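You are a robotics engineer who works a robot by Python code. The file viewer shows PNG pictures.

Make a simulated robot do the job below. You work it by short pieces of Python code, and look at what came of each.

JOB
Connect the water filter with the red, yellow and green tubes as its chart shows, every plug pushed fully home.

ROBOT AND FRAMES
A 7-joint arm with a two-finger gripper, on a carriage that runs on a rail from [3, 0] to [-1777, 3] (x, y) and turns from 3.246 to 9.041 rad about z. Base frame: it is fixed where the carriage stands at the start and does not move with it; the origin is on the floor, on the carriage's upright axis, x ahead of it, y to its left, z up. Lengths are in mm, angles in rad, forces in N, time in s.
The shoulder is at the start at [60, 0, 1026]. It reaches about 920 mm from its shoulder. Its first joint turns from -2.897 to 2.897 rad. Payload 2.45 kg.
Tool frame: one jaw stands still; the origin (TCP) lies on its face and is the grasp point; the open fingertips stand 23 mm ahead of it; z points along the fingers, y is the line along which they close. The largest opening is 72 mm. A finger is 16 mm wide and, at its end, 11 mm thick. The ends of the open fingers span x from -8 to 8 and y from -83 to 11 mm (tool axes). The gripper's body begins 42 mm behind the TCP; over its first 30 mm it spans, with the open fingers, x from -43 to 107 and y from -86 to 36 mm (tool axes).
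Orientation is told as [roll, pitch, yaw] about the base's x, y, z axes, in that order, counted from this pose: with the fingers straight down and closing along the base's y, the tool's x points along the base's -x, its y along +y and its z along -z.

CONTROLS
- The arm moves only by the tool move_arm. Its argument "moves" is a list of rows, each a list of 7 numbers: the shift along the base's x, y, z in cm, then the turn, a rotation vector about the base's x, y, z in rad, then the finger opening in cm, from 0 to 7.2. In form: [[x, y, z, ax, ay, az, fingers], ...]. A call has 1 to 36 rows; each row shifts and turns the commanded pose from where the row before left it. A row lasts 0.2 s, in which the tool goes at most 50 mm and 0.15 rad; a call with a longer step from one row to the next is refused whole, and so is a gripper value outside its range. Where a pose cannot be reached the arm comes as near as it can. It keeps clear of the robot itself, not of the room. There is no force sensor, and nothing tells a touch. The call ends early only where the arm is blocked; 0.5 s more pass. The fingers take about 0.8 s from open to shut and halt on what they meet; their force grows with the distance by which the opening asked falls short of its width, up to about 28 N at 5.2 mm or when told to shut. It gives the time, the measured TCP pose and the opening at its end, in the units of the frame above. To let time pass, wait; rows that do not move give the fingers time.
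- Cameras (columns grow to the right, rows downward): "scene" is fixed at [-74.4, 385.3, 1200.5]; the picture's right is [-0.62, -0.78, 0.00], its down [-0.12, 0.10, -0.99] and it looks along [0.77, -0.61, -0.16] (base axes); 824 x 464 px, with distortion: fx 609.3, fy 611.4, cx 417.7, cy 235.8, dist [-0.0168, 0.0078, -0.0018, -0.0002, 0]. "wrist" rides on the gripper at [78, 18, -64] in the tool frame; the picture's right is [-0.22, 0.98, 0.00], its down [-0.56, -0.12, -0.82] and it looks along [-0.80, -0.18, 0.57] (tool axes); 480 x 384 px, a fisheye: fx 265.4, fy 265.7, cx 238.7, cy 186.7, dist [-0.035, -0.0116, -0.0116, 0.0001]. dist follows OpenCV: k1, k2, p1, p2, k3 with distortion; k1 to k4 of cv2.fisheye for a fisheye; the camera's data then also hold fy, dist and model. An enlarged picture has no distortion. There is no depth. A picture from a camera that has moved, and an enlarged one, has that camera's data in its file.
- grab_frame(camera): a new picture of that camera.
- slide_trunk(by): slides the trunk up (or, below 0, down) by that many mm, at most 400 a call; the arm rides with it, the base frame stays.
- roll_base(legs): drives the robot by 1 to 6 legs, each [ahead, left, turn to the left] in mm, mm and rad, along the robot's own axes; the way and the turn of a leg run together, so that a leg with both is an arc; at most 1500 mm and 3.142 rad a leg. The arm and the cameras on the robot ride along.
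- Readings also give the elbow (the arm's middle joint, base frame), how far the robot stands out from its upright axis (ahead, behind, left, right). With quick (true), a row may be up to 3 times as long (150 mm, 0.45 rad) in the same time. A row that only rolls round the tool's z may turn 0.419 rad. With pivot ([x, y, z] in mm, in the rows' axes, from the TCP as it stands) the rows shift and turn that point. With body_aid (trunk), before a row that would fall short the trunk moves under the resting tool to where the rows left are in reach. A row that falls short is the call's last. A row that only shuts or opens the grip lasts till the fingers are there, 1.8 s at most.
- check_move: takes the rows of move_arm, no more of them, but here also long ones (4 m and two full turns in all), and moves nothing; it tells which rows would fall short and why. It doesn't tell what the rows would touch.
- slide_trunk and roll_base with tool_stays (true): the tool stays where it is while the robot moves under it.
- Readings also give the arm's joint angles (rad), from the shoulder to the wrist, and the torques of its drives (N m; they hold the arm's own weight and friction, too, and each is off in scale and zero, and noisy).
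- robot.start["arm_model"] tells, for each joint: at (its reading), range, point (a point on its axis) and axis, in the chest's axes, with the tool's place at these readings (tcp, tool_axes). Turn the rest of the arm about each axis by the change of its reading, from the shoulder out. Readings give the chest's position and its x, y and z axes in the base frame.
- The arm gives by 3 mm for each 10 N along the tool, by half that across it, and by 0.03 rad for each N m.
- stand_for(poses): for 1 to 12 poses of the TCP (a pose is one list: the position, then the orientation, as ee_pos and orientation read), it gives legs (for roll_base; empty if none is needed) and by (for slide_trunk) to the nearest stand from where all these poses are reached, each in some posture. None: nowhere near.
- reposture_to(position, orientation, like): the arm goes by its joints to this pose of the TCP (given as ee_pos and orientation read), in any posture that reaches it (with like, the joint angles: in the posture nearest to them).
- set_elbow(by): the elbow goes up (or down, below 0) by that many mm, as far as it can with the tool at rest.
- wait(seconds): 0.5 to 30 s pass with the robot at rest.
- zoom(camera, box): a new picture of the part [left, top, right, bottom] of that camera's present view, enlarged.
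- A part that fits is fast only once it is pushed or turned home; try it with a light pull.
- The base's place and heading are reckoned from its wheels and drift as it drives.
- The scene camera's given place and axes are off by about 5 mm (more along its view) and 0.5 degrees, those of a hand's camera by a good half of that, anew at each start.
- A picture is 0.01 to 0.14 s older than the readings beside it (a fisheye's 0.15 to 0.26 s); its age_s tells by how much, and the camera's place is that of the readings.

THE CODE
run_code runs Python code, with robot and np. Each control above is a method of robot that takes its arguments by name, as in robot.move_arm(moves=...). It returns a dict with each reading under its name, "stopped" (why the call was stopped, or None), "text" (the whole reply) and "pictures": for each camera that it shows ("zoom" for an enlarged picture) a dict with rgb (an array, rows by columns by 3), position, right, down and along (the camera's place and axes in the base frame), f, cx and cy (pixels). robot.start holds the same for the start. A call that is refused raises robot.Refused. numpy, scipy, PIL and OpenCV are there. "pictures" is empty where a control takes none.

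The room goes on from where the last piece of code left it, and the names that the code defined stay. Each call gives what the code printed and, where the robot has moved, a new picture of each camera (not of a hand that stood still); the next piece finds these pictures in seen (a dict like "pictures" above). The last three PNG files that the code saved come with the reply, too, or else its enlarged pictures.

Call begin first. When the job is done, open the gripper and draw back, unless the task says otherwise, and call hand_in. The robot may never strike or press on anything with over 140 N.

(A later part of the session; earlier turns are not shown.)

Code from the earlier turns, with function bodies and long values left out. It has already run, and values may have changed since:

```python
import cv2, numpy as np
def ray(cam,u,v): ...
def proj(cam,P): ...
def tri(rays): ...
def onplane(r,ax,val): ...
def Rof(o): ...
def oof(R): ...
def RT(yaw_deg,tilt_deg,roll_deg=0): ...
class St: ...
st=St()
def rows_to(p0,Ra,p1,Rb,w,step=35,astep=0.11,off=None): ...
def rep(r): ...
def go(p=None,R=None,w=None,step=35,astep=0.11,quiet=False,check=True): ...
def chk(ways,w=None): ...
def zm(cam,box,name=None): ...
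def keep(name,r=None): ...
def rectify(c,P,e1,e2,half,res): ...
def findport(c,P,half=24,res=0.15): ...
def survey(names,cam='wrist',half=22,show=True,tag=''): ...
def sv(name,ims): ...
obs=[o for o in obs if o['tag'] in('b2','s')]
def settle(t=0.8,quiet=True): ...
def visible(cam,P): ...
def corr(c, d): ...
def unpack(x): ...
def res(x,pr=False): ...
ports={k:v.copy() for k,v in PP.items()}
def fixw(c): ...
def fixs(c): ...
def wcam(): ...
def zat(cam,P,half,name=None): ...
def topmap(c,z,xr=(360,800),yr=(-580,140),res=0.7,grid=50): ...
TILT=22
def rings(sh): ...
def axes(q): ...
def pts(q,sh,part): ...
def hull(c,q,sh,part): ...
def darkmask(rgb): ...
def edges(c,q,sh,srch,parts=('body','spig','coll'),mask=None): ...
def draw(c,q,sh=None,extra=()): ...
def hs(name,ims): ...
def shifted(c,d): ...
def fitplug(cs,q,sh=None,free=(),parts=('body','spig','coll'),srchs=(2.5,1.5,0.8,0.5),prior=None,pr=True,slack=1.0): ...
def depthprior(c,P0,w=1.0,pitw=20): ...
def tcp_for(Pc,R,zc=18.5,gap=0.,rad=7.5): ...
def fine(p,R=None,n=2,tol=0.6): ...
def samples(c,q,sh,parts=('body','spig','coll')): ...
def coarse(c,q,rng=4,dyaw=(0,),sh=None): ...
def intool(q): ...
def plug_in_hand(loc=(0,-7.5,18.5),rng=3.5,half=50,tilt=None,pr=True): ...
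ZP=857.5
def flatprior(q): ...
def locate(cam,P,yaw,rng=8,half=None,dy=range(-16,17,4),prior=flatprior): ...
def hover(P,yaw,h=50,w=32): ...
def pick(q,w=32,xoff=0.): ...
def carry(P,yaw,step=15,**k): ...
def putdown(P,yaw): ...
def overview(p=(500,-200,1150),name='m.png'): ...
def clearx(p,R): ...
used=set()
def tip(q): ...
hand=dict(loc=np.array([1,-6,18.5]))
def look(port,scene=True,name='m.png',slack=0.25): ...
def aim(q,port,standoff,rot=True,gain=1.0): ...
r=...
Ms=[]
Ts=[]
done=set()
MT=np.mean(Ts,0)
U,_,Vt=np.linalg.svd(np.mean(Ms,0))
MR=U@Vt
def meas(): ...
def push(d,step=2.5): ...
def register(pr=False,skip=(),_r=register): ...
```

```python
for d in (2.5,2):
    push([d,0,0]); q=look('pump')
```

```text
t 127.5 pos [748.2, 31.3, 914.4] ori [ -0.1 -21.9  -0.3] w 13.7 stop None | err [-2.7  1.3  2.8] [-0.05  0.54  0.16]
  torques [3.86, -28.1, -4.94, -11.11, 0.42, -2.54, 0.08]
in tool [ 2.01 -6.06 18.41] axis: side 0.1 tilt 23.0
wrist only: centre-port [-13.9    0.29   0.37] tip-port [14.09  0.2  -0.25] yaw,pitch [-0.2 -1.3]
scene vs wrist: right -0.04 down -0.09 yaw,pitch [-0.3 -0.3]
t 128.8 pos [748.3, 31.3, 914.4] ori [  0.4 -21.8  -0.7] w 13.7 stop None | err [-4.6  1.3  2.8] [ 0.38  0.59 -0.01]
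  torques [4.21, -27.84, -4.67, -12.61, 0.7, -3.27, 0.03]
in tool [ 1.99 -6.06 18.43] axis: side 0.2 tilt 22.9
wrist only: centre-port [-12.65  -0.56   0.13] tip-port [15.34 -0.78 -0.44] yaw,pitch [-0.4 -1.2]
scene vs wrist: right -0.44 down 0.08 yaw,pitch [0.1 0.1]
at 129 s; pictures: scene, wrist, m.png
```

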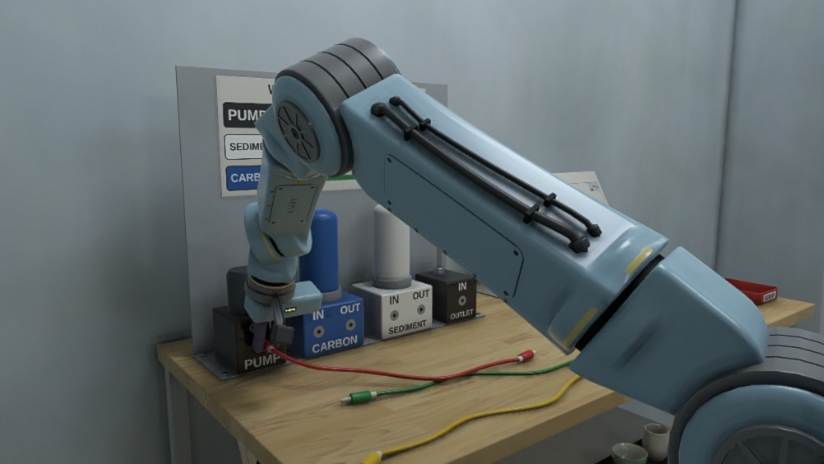

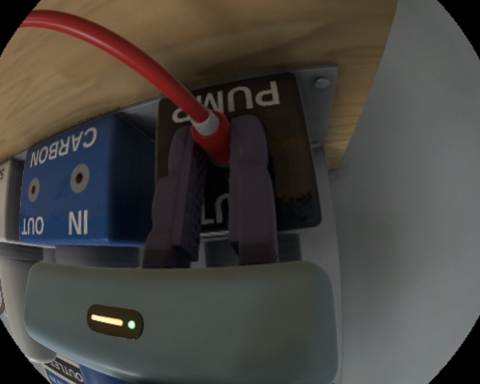

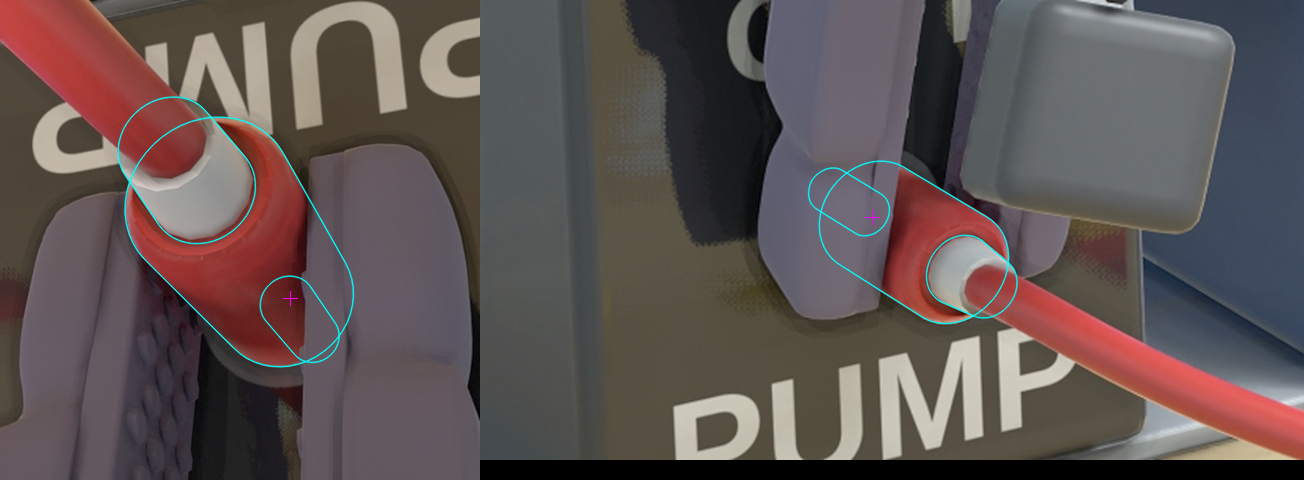

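```python
push([-6,0,0]); q=look('pump')
push([-4,0,0]); q=look('pump')
```

```text
t 130.5 pos [748.1, 31.2, 914.1] ori [  0.2 -22.5  -0.7] w 13.7 stop None | err [1.2 1.2 2.5] [ 0.16 -0.1  -0.1 ]
  torques [2.05, -25.87, -3.17, -6.95, 0.14, -0.83, 0.09]
in tool [ 2.02 -6.08 18.41] axis: side 0.1 tilt 22.9
wrist only: centre-port [-13.68   0.24   0.06] tip-port [14.32  0.08 -0.11] yaw,pitch [-0.3 -0.4]
scene vs wrist: right 0.09 down -0.01 yaw,pitch [-1.  -0.2]
t 132.0 pos [747.7, 31.1, 913.9] ori [  0.2 -23.   -0.2] w 13.7 stop None | err [4.8 1.1 2.3] [ 0.21 -0.55  0.38]
  torques [1.95, -25.7, -3.15, -3.77, -0.3, 0.46, 0.17]
in tool [ 1.98 -6.09 18.45] axis: side 0.1 tilt 22.8
wrist only: centre-port [-13.99   0.13  -0.03] tip-port [14.01  0.13 -0.08] yaw,pitch [-0.  -0.1]
scene vs wrist: right 0.01 down 0.00 yaw,pitch [-0.6  0.3]
at 132 s; pictures: scene, wrist, m.png
```

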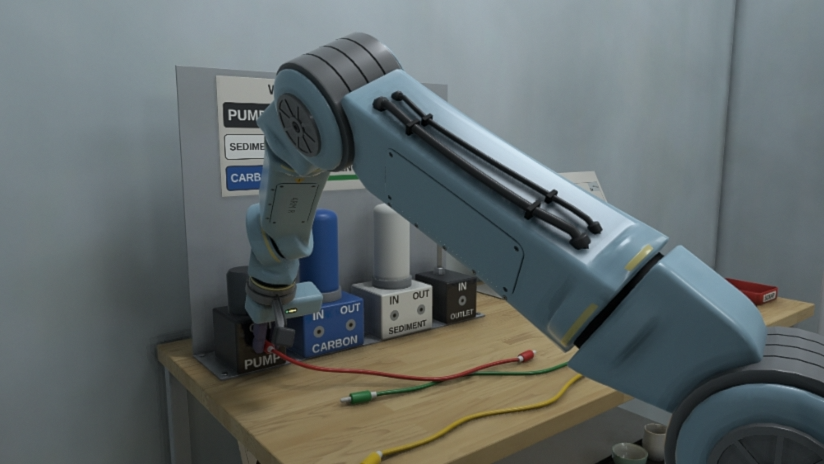

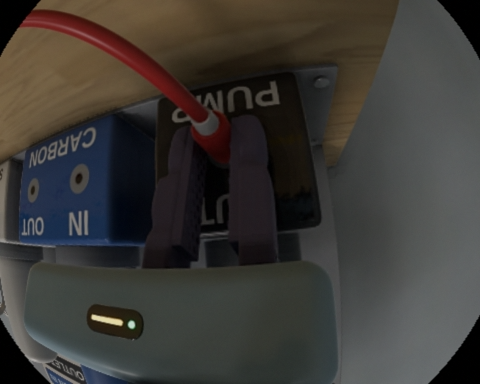

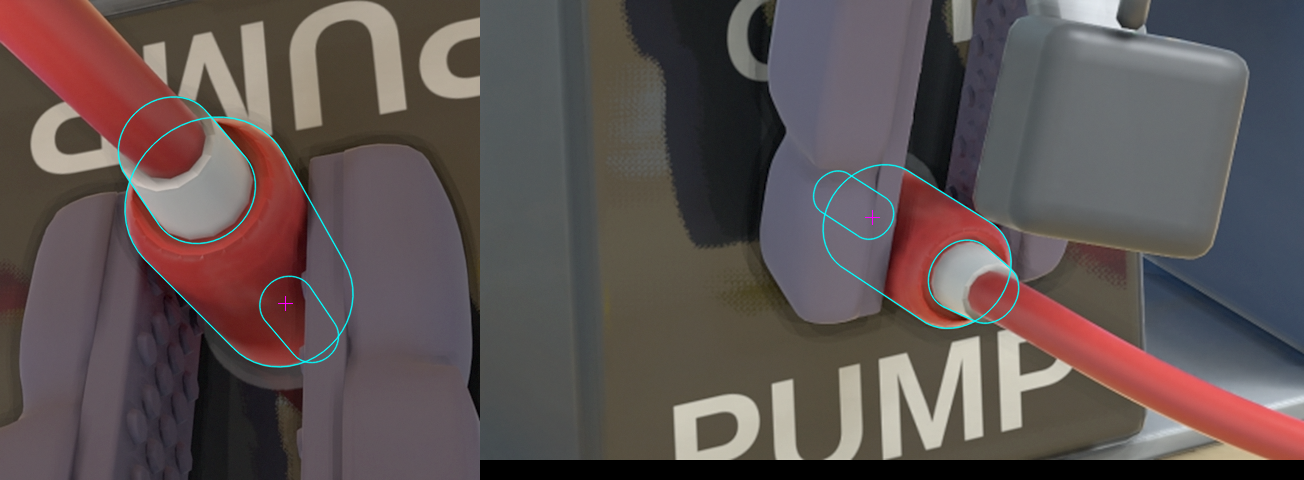

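```python
def release():
    go(w=25,quiet=True); settle(0.5); go(st.p+[0,3,0],quiet=True); go(st.p+[-14,0,35],step=10,quiet=True); go(st.p+[-45,0,45],step=20,quiet=True); settle(0.9,False)
def verify(port,name='m.png'):
    P=ports[port]; q=np.r_[P-[14,0,0],0,0]; b=zat('scene',q[:3],16); hs(name,[draw(b,q),b['rgb'][:,150:680]]); return b
push([9,0,0]); push([-4.5,0,0]); used.add('pump'); release(); verify('pump')
```

```text
t 134.0 pos [748.3, 31.3, 914.4] ori [  0.3 -21.9  -0.7] w 13.7 stop None | err [-3.6  1.3  2.8] [ 0.27  0.53 -0.11]
  torques [3.25, -27.98, -4.49, -11.16, 0.47, -2.41, 0.03]
t 135.5 pos [748.1, 31.2, 914.1] ori [  0.3 -22.3  -0.5] w 13.7 stop None | err [0.7 1.2 2.5] [0.32 0.07 0.14]
  torques [3.1, -26.62, -4.1, -6.75, -0.04, -0.82, 0.15]
t 140.4 pos [688.5, 33.5, 993.6] ori [  0.3 -22.4  -0.4] w 24.3 stop None | err [0.1 0.5 2. ] [0.26 0.02 0.23]
at 140 s; pictures: scene, wrist, m.png
```

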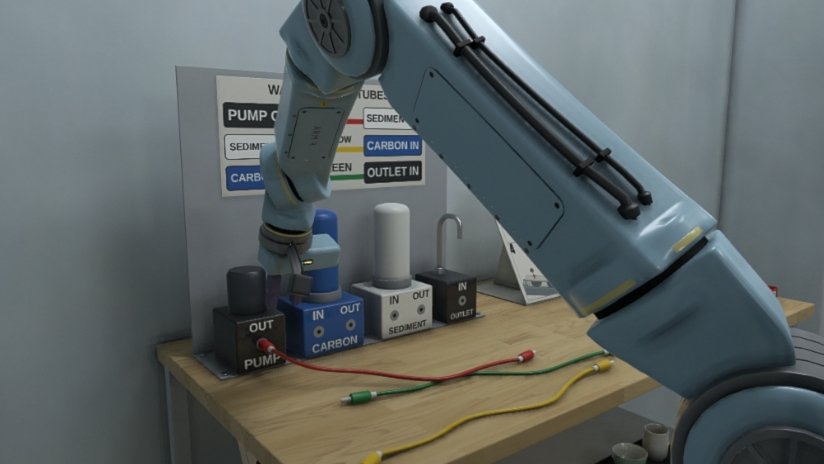

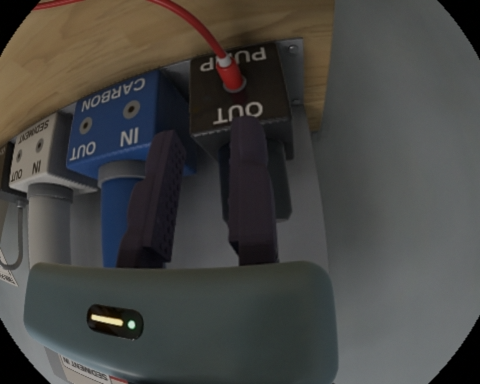

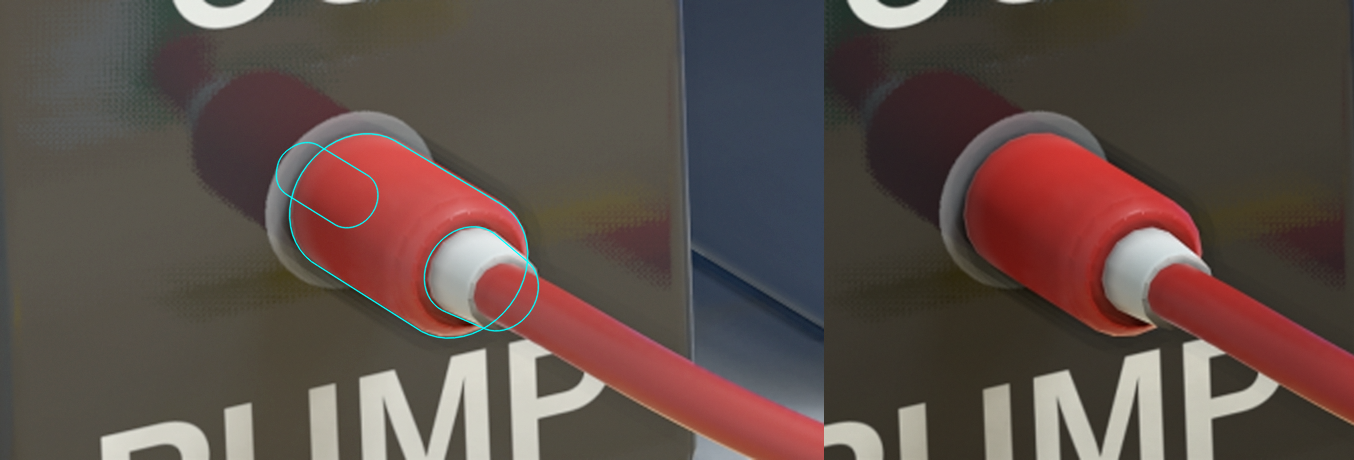

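```python
go((600,-60,1080),RT(0,0),quiet=True)
overview((560,-200,1170))
```

```text
at 144 s; pictures: scene, wrist, m.png
```

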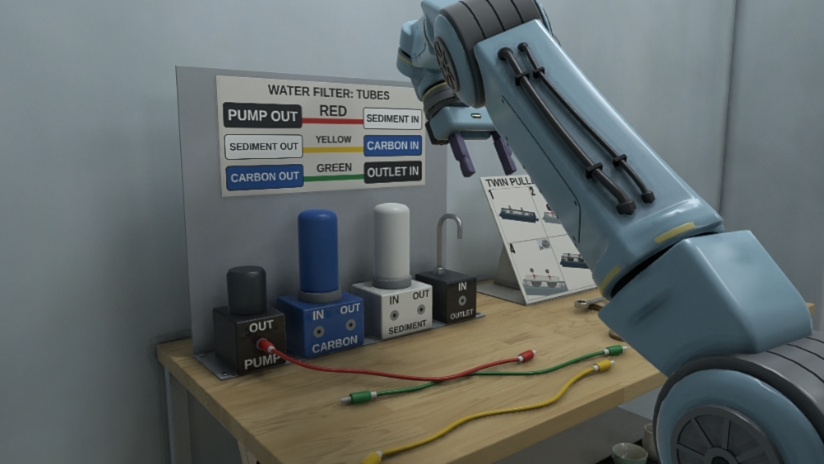

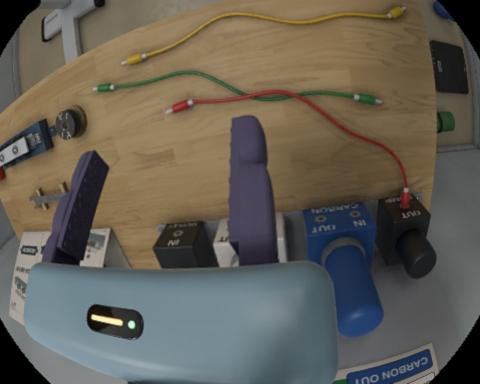

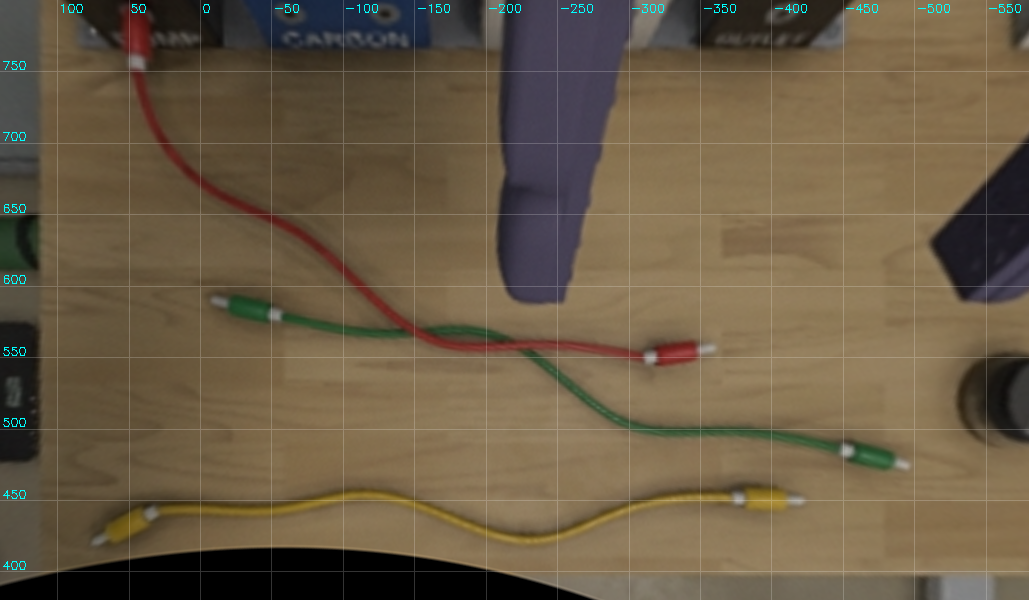

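```python
def pick(q,w=30,xoff=1.0,zc=18.3):
    yaw=np.degrees(q[3]); R=RT(yaw,TILT); P=q[:3].copy(); P[2]=ZP
    ax=np.array([np.cos(q[3]),np.sin(q[3]),0]); P=P-ax*xoff
    go(tcp_for(P,R,gap=4.5)+[0,0,22],R,w=w,quiet=True,step=20); go(tcp_for(P,R,gap=4.5)+[0,0,5],step=8,quiet=True); settle(0.9)
    p,Rm=meas(); qq,a=plug_in_hand(Rm.T@(q[:3]-p),rng=5,pr=False)
    qq,_,_=fitplug([a],qq,srchs=(0.6,0.5),prior=lambda q:[0.05*(q[2]-ZP),5*q[4]]); intool(qq)
    P2=qq[:3]-ax*xoff; d=tcp_for(P2,Rm,gap=1.5,zc=zc)-p; print('corr',d.round(1))
    if np.abs(d[:2]).max()>7 or not -8.5<d[2]<-1.5: 
        hs('m.png',[draw(a,qq)]); raise RuntimeError('odd correction')
    go(st.p+d,quiet=True); settle(0.6)
    go(w=0,quiet=True); settle(0.6,False)
    qh,a2=plug_in_hand((0,-6.5,18)); hs('m.png',[draw(a,qq),draw(a2,qh)])
    p,Rm=meas(); hand['loc']=Rm.T@(qh[:3]-p)
    return qh
go((550,-280,1060),RT(-45,0),w=30,quiet=True)
q,c=hover((553,-333),-83,h=45,w=30); hs('m.png',[draw(c,q)])
```

```text
t 148.3 pos [565.5, -325.3, 923.7] ori [  0.4 -21.9 -83.3] w 30.0 stop None | err [ 0.9 -0.7  4. ] [ 0.1  -0.36 -0.16]
plug [ 553.28 -330.12  858.17] yaw -81.3 pitch -0.3 n [132] med|r| 0.06 {} off []
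at 149 s; pictures: scene, wrist, m.png
```

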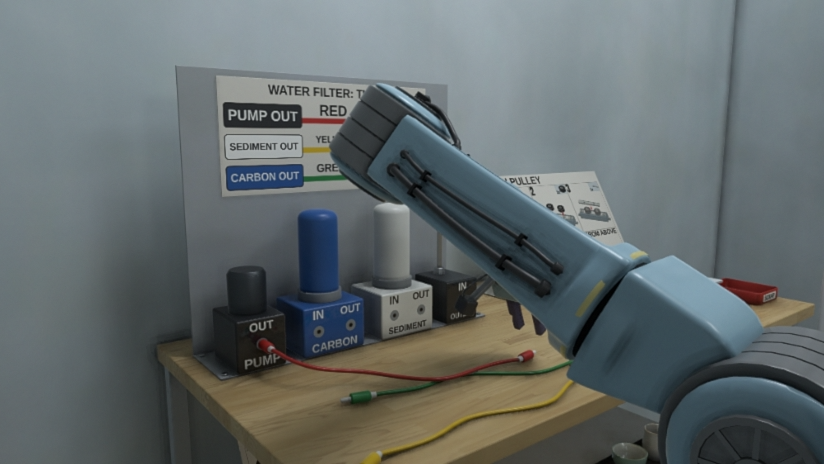

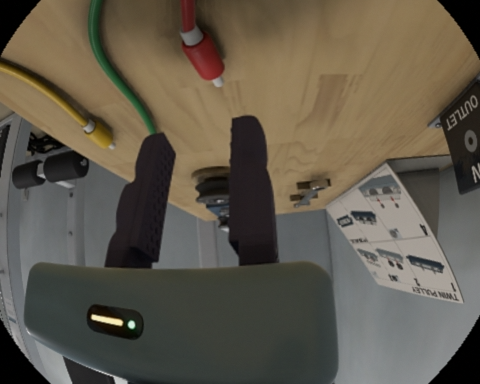

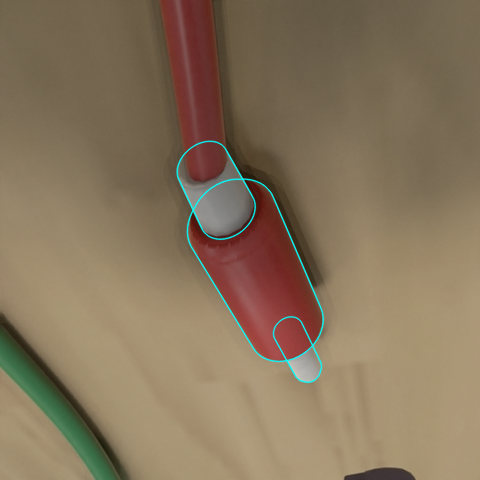

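```python
def resync():
    p,R=meas(); m=(p+np.array(st.last['ee_pos']))/2; print('resync',(m-st.p).round(1)); st.p=m
resync(); print(st.last['text'])
qh=pick(q)
```

```text
resync [-0.1 -1.   3.9]
time_s: 149.1
ee_pos: [565.5, -325.4, 923.4]
orientation: [0.001, -0.382, -1.449]
width: 30.0
joint angles: [-0.162, 1.101, -1.162, 1.614, 0.733, 0.948, -0.003]
joint torques: [0.6, -23.6, -6.89, -4.34, 0.0, -0.44, 0.07]
elbow: [429.0, 25.3, 1197.1]
trunk travel left (down, up): [-509.0, 81.0]
robot x, y, heading: [-1.3, 1.7, 0.001]
stands out: [614.0, 1988.0, 218.0, 348.0]
chest position: [-0.1, -0.5, 1026.0]
chest axes: [[1.0, 0.0, 0.0], [0.0, 1.0, 0.0], [0.0, 0.0, 1.0]]
plug [ 554.64 -330.66  857.1 ] yaw -81.1 pitch -0.3 n [84] med|r| 0.04 {} off []
in tool [  1.73 -10.91  21.22] axis: side 0.1 tilt 22.3
corr [-2.1  1.2 -3.4]
t 154.2 pos [563.4, -319.7, 874.1] ori [  0.3 -21.9 -81.4] w 13.4 stop None | err [ 1.6 -0.4 -2.2] [ 0.09 -0.25  0.01]
plug [ 555.81 -330.17  859.1 ] yaw -81.0 pitch 0.0 n [62] med|r| 0.04 {} off []
in tool [-1.74 -6.21 18.  ] axis: side 0.2 tilt 22.0
at 154 s; pictures: scene, wrist, m.png
```

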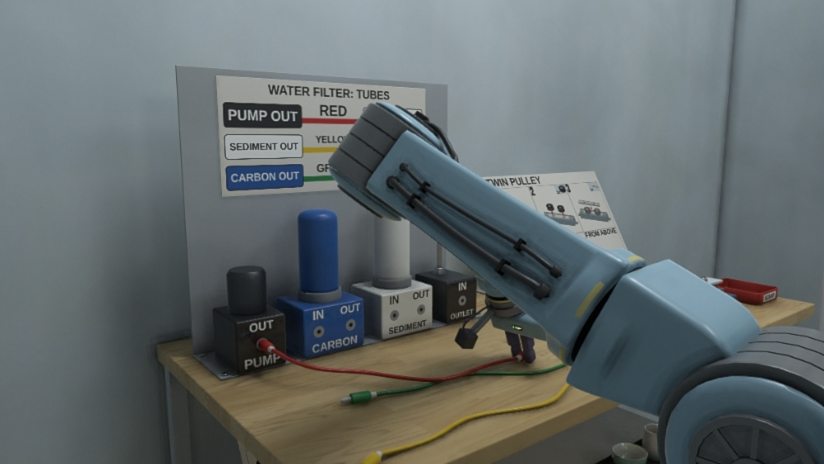

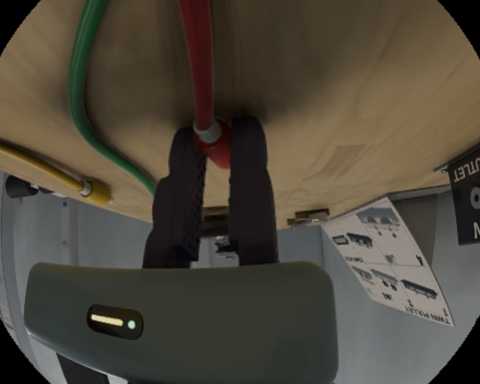

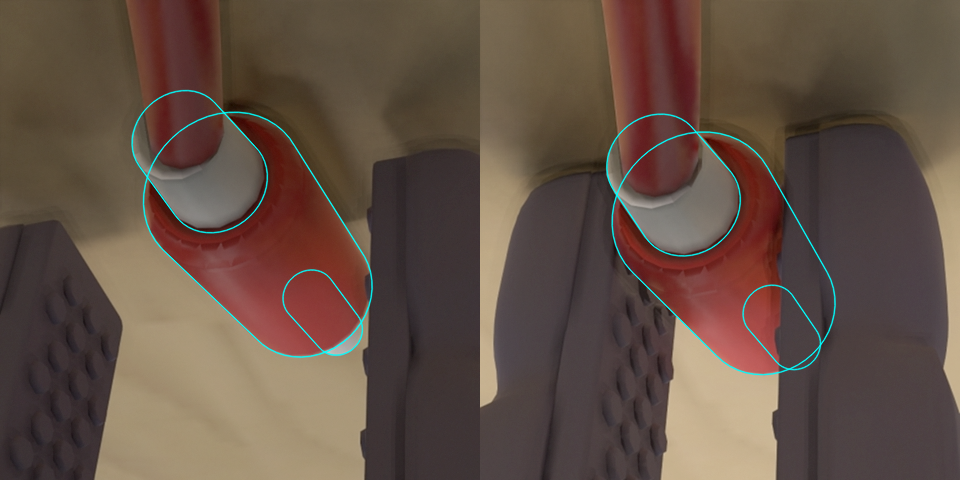

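```python
def carry(P,yaw,step=15,**k):
    R=RT(yaw,TILT); return go(np.array(P)-R@hand['loc'],R,step=step,**k)
for P,y in [((556,-322,895),-80),((600,-290,915),-55),((660,-245,910),-20),((690,-225,900),0),((713,-223,895),0)]: carry(P,y,quiet=True)
r=settle(1,False); print(r['joint torques'],r['joint angles'])
q=look('sin')
```

```text
t 161.2 pos [705.9, -215.7, 907.9] ori [  0.1 -21.9  -0.1] w 13.4 stop None | err [ 1.3  1.1 -3.1] [ 0.05  0.06 -0.09]
[0.47, -26.67, -2.18, -6.99, 0.35, -0.34, 0.07] [0.066, 0.958, -0.538, 1.354, 0.696, 0.833, -1.19]
in tool [-1.5  -6.12 17.8 ] axis: side -0.2 tilt 22.2
wrist only: centre-port [-52.87   0.42  -2.65] tip-port [-24.87   0.32  -2.8 ] yaw,pitch [-0.2 -0.3]
scene vs wrist: right -0.36 down -0.02 yaw,pitch [-1.6 -0.4]
at 161 s; pictures: scene, wrist, m.png
```

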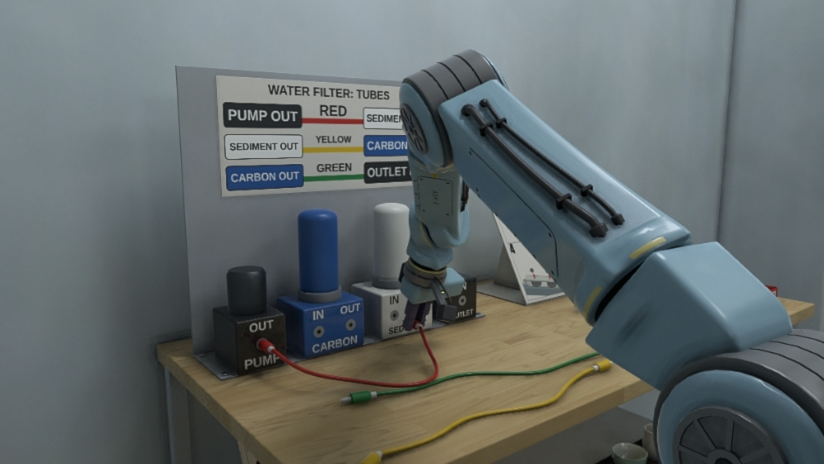

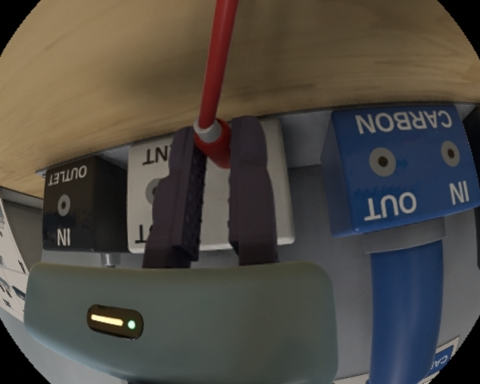

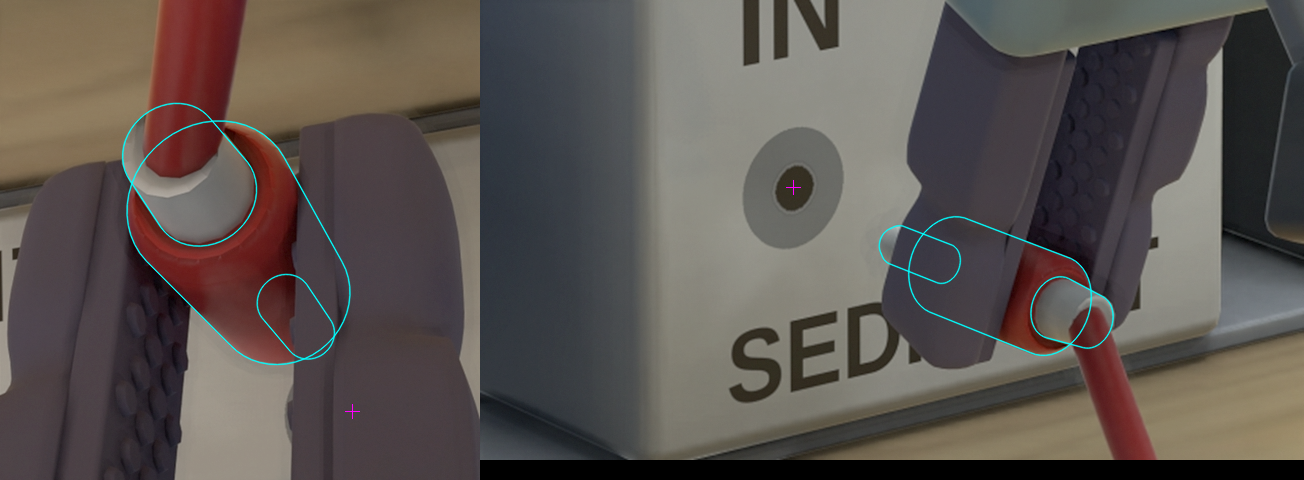

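```python
def align(port,q,n=3,scene=True):
    for i in range(n):
        aim(q,port,4,rot=(i==0),gain=1.0 if i==0 else 0.9); q=look(port,scene=scene); e=tip(q)-ports[port]
        if np.hypot(e[1],e[2])<0.6: break
    return q
q=align('sin',q)
```

```text
t 163.1 pos [726.7, -217.1, 913.8] ori [ -0.4 -22.3   0.2] w 13.4 stop None | err [1.3 0.1 0.1] [-0.37 -0.14 -0.15]
in tool [-1.48 -6.08 17.72] axis: side -0.1 tilt 22.1
wrist only: centre-port [-32.1    0.09   1.95] tip-port [-4.1   0.05  1.98] yaw,pitch [-0.1  0.1]
scene vs wrist: right -0.10 down 0.13 yaw,pitch [-0.9 -0. ]
t 164.5 pos [726.5, -216.2, 911.4] ori [ -0.4 -22.3   0.2] w 13.4 stop None | err [ 1.   1.1 -0.5] [-0.37 -0.14 -0.15]
in tool [-1.5  -6.1  17.76] axis: side -0.1 tilt 22.1
wrist only: centre-port [-32.05   0.03  -0.6 ] tip-port [-4.05 -0.02 -0.56] yaw,pitch [-0.1  0.1]
scene vs wrist: right -0.14 down 0.04 yaw,pitch [-0.9 -0. ]
at 164 s; pictures: scene, wrist, m.png
```

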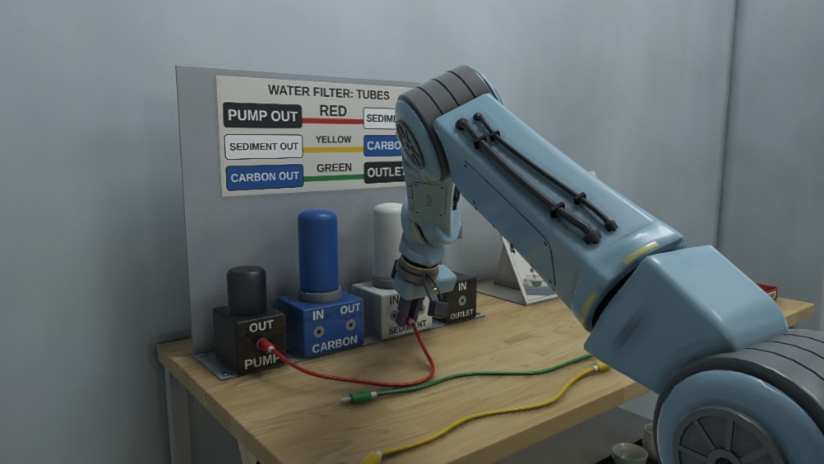

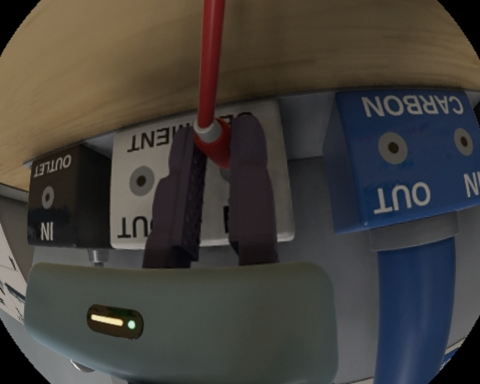

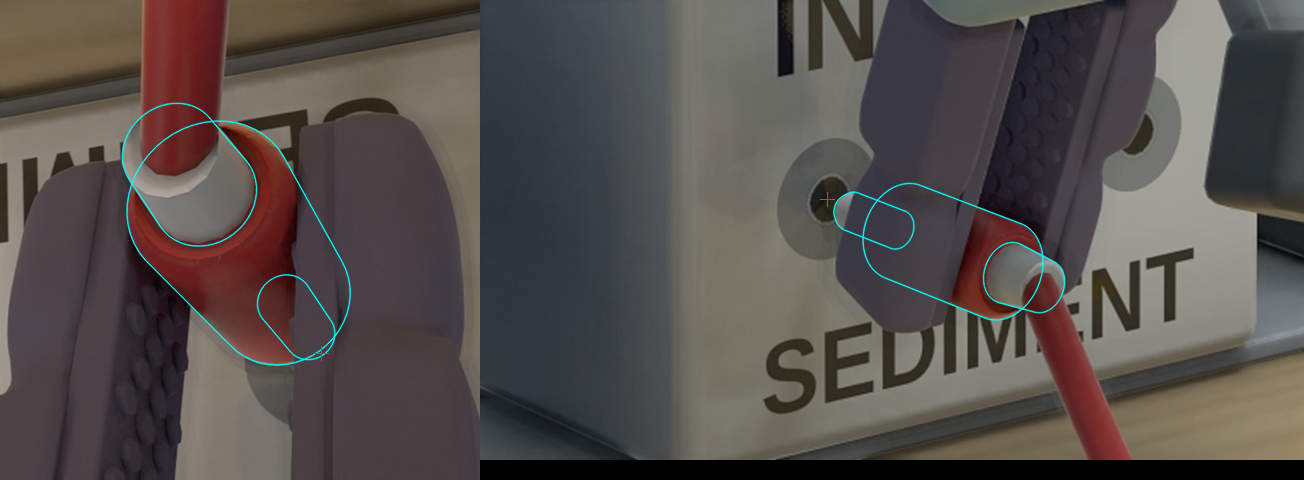

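```python
def insert(port,q,scene=True):
    e=tip(q)-ports[port]; tot=0
    push([7-e[0],-e[1]*0.6,-e[2]*0.6]); q=look(port,scene=scene); e=tip(q)-ports[port]
    if e[0]<3.5 or abs(np.degrees(q[4]))>3: print('NOT IN'); return q,False
    push([9,0,0]); q=look(port,scene=scene); e=tip(q)-ports[port]
    if e[0]<11: print('STUCK'); return q,False
    push([4.5,0,0]); q=look(port,scene=scene)
    return q,True
q,ok=insert('sin',q)
```

```text
t 166.7 pos [736.7, -215.4, 910.9] ori [ -0.2 -22.2   0.2] w 13.4 stop None | err [ 0.1  1.9 -1.4] [-0.16 -0.02 -0.06]
  torques [0.48, -28.29, -2.52, -8.25, 0.54, -0.74, 0.09]
in tool [-1.46 -6.09 17.73] axis: side -0.1 tilt 22.0
wrist only: centre-port [-21.67   0.07   0.11] tip-port [6.33 0.06 0.15] yaw,pitch [-0.   0.1]
scene vs wrist: right -0.53 down -0.11 yaw,pitch [0.8 0.9]
t 168.8 pos [742.3, -217.5, 911.2] ori [ -0.3 -21.9   0. ] w 13.4 stop None | err [-3.3 -0.2 -1.1] [-0.32  0.32 -0.29]
  torques [-1.22, -29.07, -1.45, -10.27, 1.06, -1.06, 0.05]
in tool [-1.44 -6.1  17.71] axis: side -0.2 tilt 22.1
wrist only: centre-port [-15.12   0.13   0.21] tip-port [12.88  0.01  0.13] yaw,pitch [-0.2 -0.2]
scene vs wrist: right -0.52 down -0.15 yaw,pitch [0.7 0.7]
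t 170.7 pos [745.4, -216.5, 912.4] ori [  0.2 -21.5   0. ] w 13.0 stop None | err [-4.7  0.8  0.1] [ 0.16  0.66 -0.1 ]
  torques [-2.57, -30.79, -1.13, -14.23, 1.96, -2.26, 0.0]
in tool [-1.36 -6.06 17.65] axis: side -0.2 tilt 22.2
wrist only: centre-port [-13.74   0.03   0.33] tip-port [14.26  0.01  0.04] yaw,pitch [-0.  -0.6]
scene vs wrist: right -0.54 down -0.15 yaw,pitch [1.  0.4]
at 171 s; pictures: scene, wrist, m.png
```

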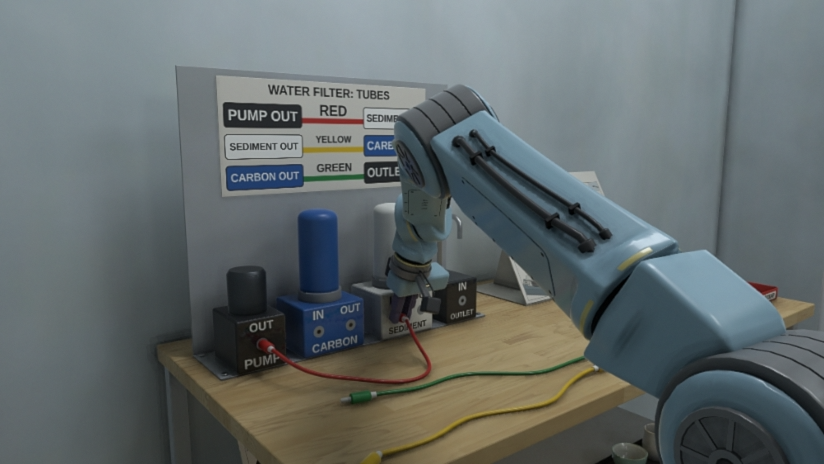

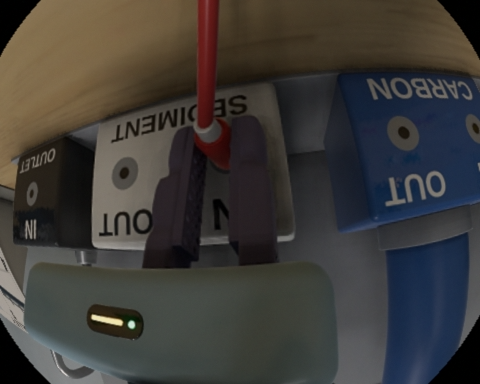

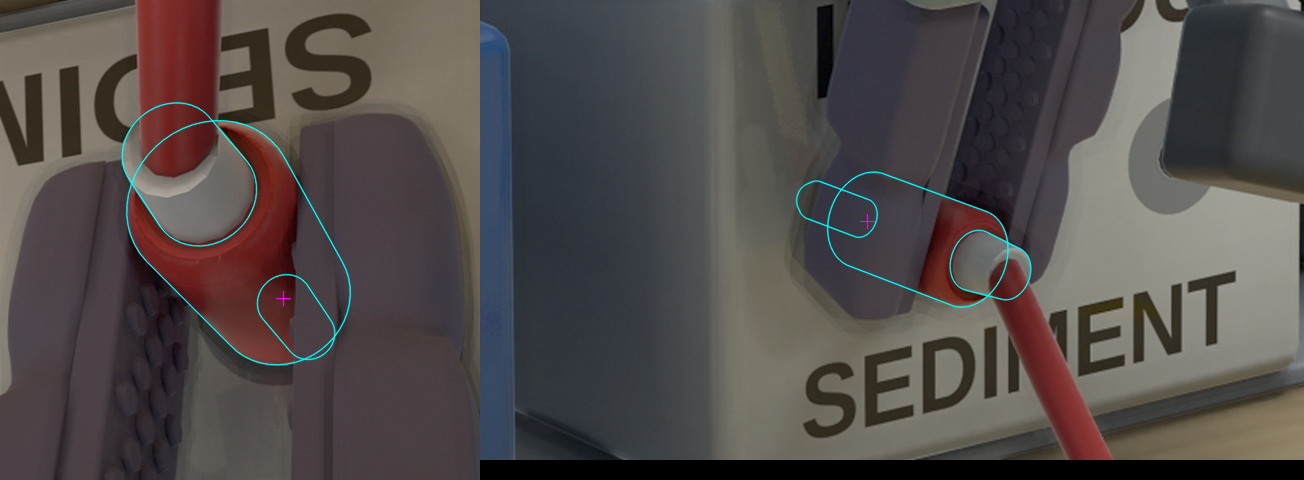

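```python
def finish(port,scene=True):
    push([-10,0,0]); q=look(port,scene=scene); dep=(tip(q)-ports[port])[0]
    push([10,0,0]); push([-5.5,0,0]); used.add(port); release(); verify(port); return dep
print(finish('sin'))
```

```text
t 172.8 pos [743.7, -217.1, 910.9] ori [ -0.1 -22.7   0.5] w 13.5 stop None | err [ 3.6  0.2 -1.4] [-0.05 -0.54  0.33]
  torques [1.46, -26.98, -2.52, -4.64, -0.28, 0.41, 0.09]
in tool [-1.36 -6.08 17.63] axis: side -0.1 tilt 22.1
wrist only: centre-port [-14.84  -0.06  -0.1 ] tip-port [13.16  0.12  0.21] yaw,pitch [0.4 0.6]
scene vs wrist: right -0.61 down -0.18 yaw,pitch [1.5 1.6]
t 174.6 pos [743.5, -215.6, 911.3] ori [  0.1 -21.8   0. ] w 12.8 stop None | err [-6.6  1.7 -1. ] [ 0.05  0.38 -0.14]
  torques [-2.42, -29.43, -0.86, -12.64, 1.66, -1.85, 0.03]
t 176.3 pos [743.3, -215.6, 911.1] ori [ -0.2 -22.3   0.2] w 13.5 stop None | err [-1.3  1.7 -1.2] [-0.16 -0.08 -0.  ]
  torques [-1.22, -28.35, -1.49, -7.88, 0.58, -0.29, 0.02]
t 181.1 pos [687.0, -213.6, 991.4] ori [ -0.2 -22.3   0.2] w 24.3 stop None | err [ 1.4  0.7 -0.9] [-0.16 -0.08 -0.  ]
13.162595784569703
at 181 s; pictures: scene, wrist, m.png
```

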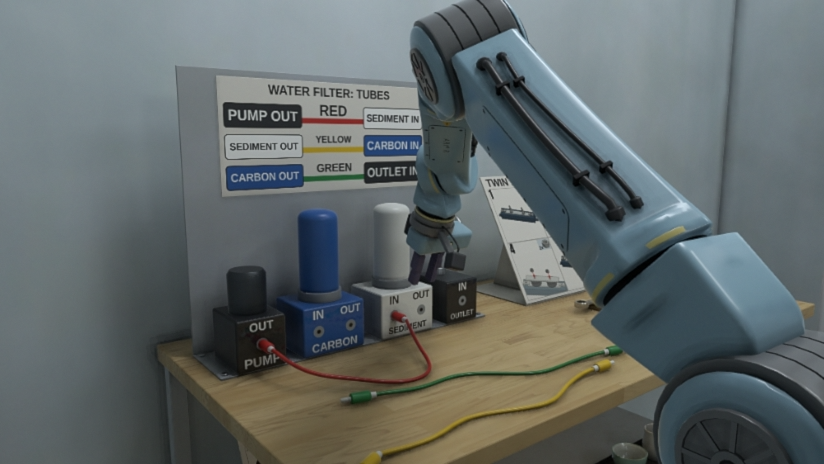

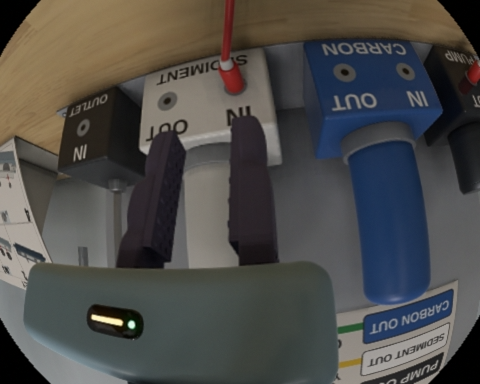

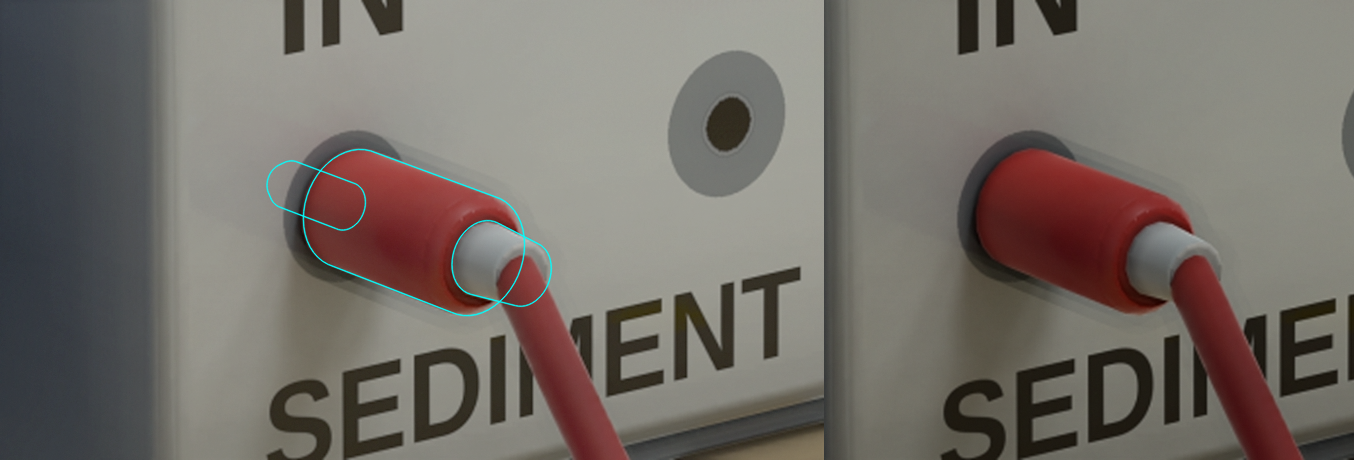

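```python
go((560,-300,1030),RT(-45,15),w=30,quiet=True)
q,c=hover((450,-395),-91,h=45,w=30); hs('m.png',[draw(c,q)]); print(st.last['text'])
```

```text
t 185.1 pos [463.5, -386.2, 919.2] ori [ -0.1 -21.9 -90.9] w 30.2 stop None | err [ 0.9  2.1 -0.5] [0.06 0.11 0.09]
plug [ 452.13 -390.78  857.51] yaw -92.4 pitch -0.5 n [123] med|r| 0.06 {} off []
time_s: 185.9
ee_pos: [463.7, -386.4, 919.4]
orientation: [-0.004, -0.383, -1.584]
width: 30.2
joint angles: [-0.026, 1.03, -1.14, 1.794, 0.819, 0.824, -0.131]
joint torques: [0.58, -21.58, -6.37, -4.15, 0.05, -0.45, 0.07]
elbow: [414.3, -27.8, 1220.6]
trunk travel left (down, up): [-509.0, 81.0]
robot x, y, heading: [-1.3, 1.7, 0.001]
stands out: [524.0, 1988.0, 218.0, 410.0]
chest position: [-0.1, -1.0, 1025.7]
chest axes: [[1.0, 0.0, 0.0], [0.0, 1.0, 0.0], [0.0, 0.0, 1.0]]
at 186 s; pictures: scene, wrist, m.png
```

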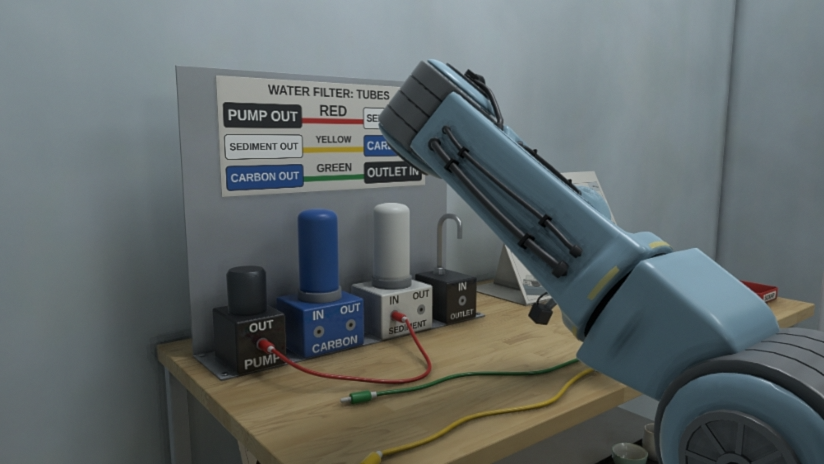

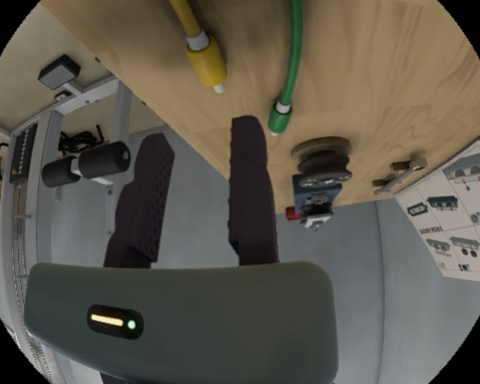

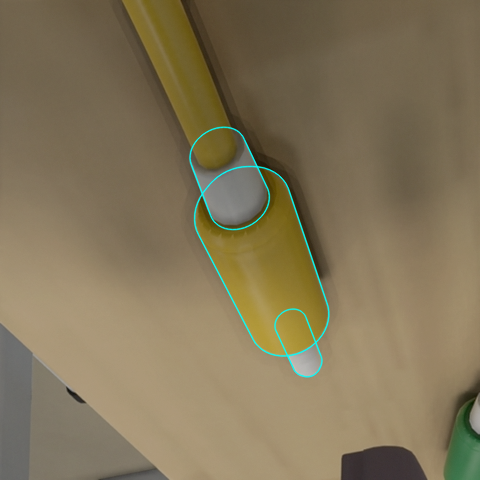

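```python
qh=pick(q)
```

```text
plug [ 452.64 -389.94  857.83] yaw -92.3 pitch -0.3 n [83] med|r| 0.04 {} off []
in tool [  0.08 -10.91  21.76] axis: side 0.0 tilt 22.1
corr [-1.9 -0.1 -3.2]
t 191.0 pos [464.0, -382.0, 874.9] ori [ -0.2 -21.8 -92.3] w 13.5 stop None | err [ 1.5  1.5 -1.5] [0.18 0.15 0.05]
plug [ 454.58 -392.29  857.85] yaw -93.2 pitch 0.7 n [59] med|r| 0.02 {} off []
in tool [-1.02 -6.09 18.94] axis: side -0.8 tilt 21.2
at 191 s; pictures: scene, wrist, m.png
```

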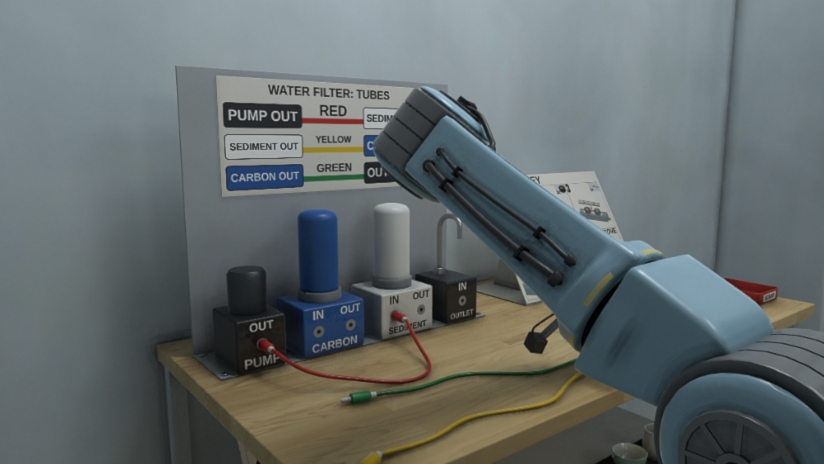

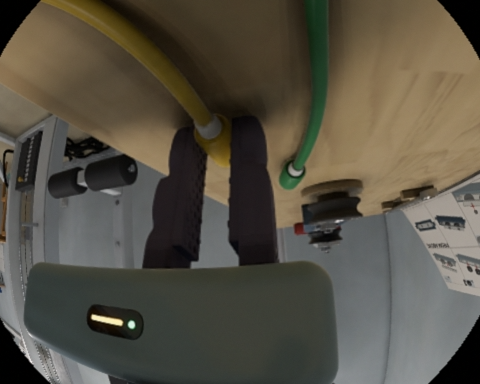

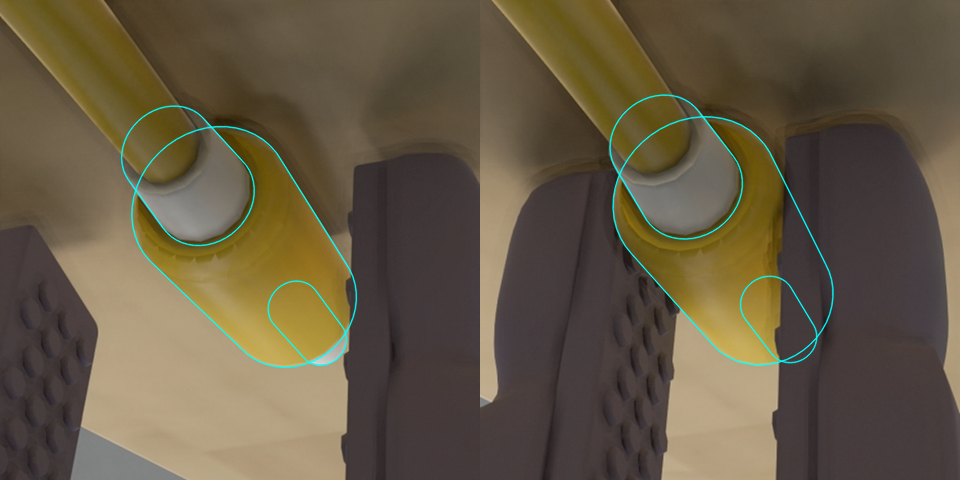

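```python
for P,y in [((458,-385,900),-92),((470,-378,950),-88),((560,-360,955),-68),((645,-315,935),-35),((685,-287,908),-5),((713,-283,895),0)]: carry(P,y,quiet=True)
r=settle(1,False); print(r['joint torques'],r['joint angles'])
q=look('sout')
```

```text
t 201.1 pos [704.8, -276.7, 909.3] ori [ -0.2 -22.3   0. ] w 13.5 stop None | err [-0.2  0.2 -2.9] [-0.21 -0.29 -0.09]
[0.36, -27.39, -1.98, -7.43, 0.36, -0.32, 0.06] [0.197, 0.997, -0.494, 1.239, 0.63, 0.89, -1.223]
in tool [-0.92 -6.07 18.9 ] axis: side -0.8 tilt 21.1
wrist only: centre-port [-53.7    0.65  -2.81] tip-port [-25.71   0.19  -2.21] yaw,pitch [-0.9  1.2]
scene vs wrist: right -0.44 down 0.03 yaw,pitch [-1.8  1.5]
at 201 s; pictures: scene, wrist, m.png
```

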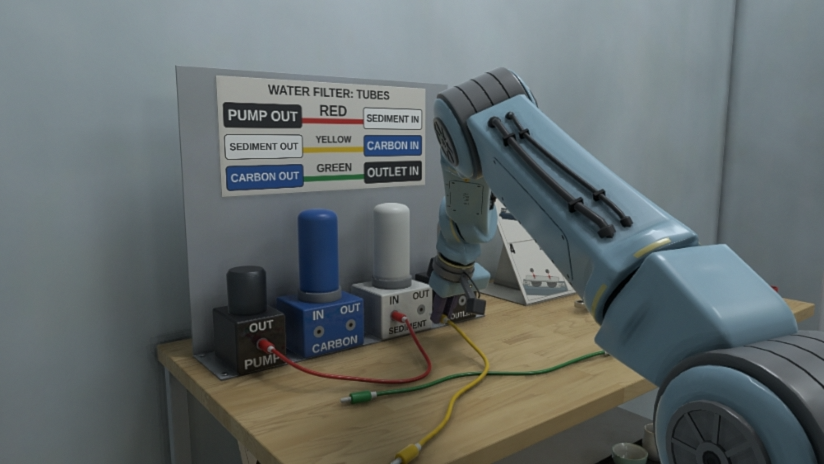

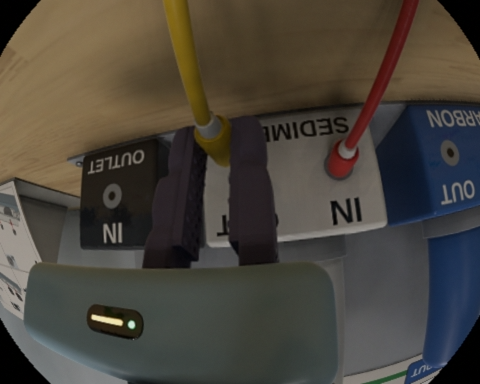

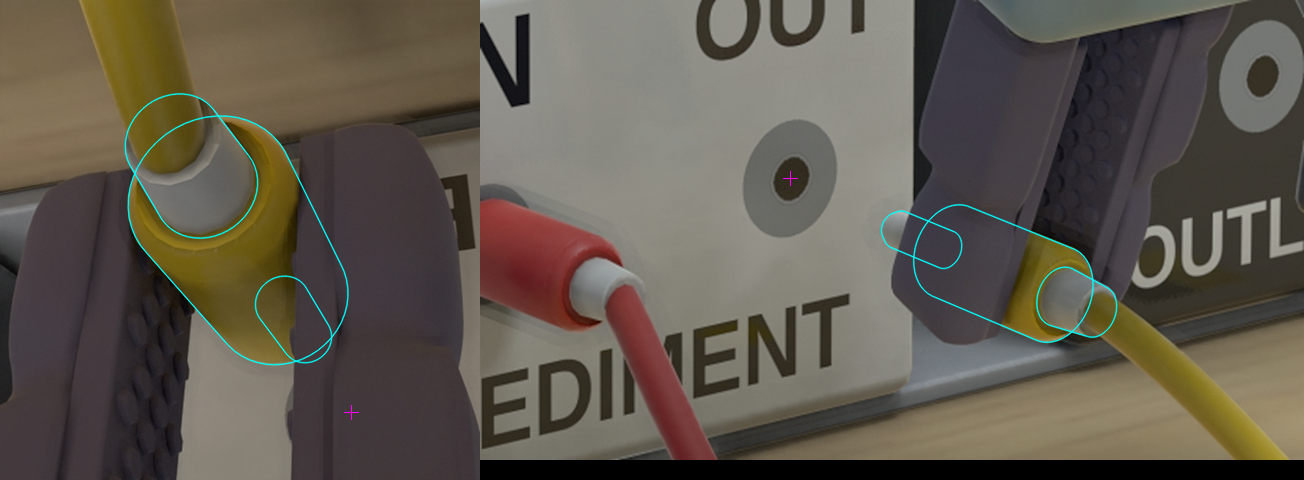

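```python
def register(pr=True,skip=(),_r=register.__defaults__[2]): return _r(pr,skip)
q=align('sout',q)
```

```text
t 203.0 pos [726.6, -275.1, 912.7] ori [  0.1 -21.1   0.9] w 13.5 stop None | err [-0.2  2.5 -2.2] [0.05 0.01 0.19]
   cout [ 0.   -0.09 -0.85] r 9.62 rms 0.03 n 90 True
   outlet [ 0.   -1.05 -0.63] r 9.67 rms 0.03 n 90 True
  reg shift [0.51 0.53 0.53] rot [ 0.05 -0.01  0.01] cost 0.3 n 2
in tool [-0.97 -6.06 18.91] axis: side -0.8 tilt 21.1
wrist only: centre-port [-31.64   0.8   -0.09] tip-port [-3.64  0.85 -0.12] yaw,pitch [ 0.1 -0.1]
scene vs wrist: right -0.23 down 0.19 yaw,pitch [-0.4  0.3]
t 204.7 pos [727.3, -276.9, 911.6] ori [  0.1 -21.1   0.9] w 13.5 stop None | err [ 0.8  1.4 -3.4] [0.05 0.01 0.19]
   cout [ 0.    1.37 -0.57] r 9.67 rms 0.03 n 90 True
   outlet [ 0.   -0.7  -0.08] r 9.69 rms 0.03 n 90 True
  reg shift [ 1.08 -0.22 -0.1 ] rot [ 0.09 -0.   -0.05] cost 0.5 n 2
in tool [-1.   -6.05 18.91] axis: side -0.6 tilt 20.9
wrist only: centre-port [-31.41  -0.58  -0.12] tip-port [-3.41 -0.45 -0.04] yaw,pitch [0.3 0.2]
scene vs wrist: right -0.13 down 0.20 yaw,pitch [-0.4  0.3]
at 205 s; pictures: scene, wrist, m.png
```

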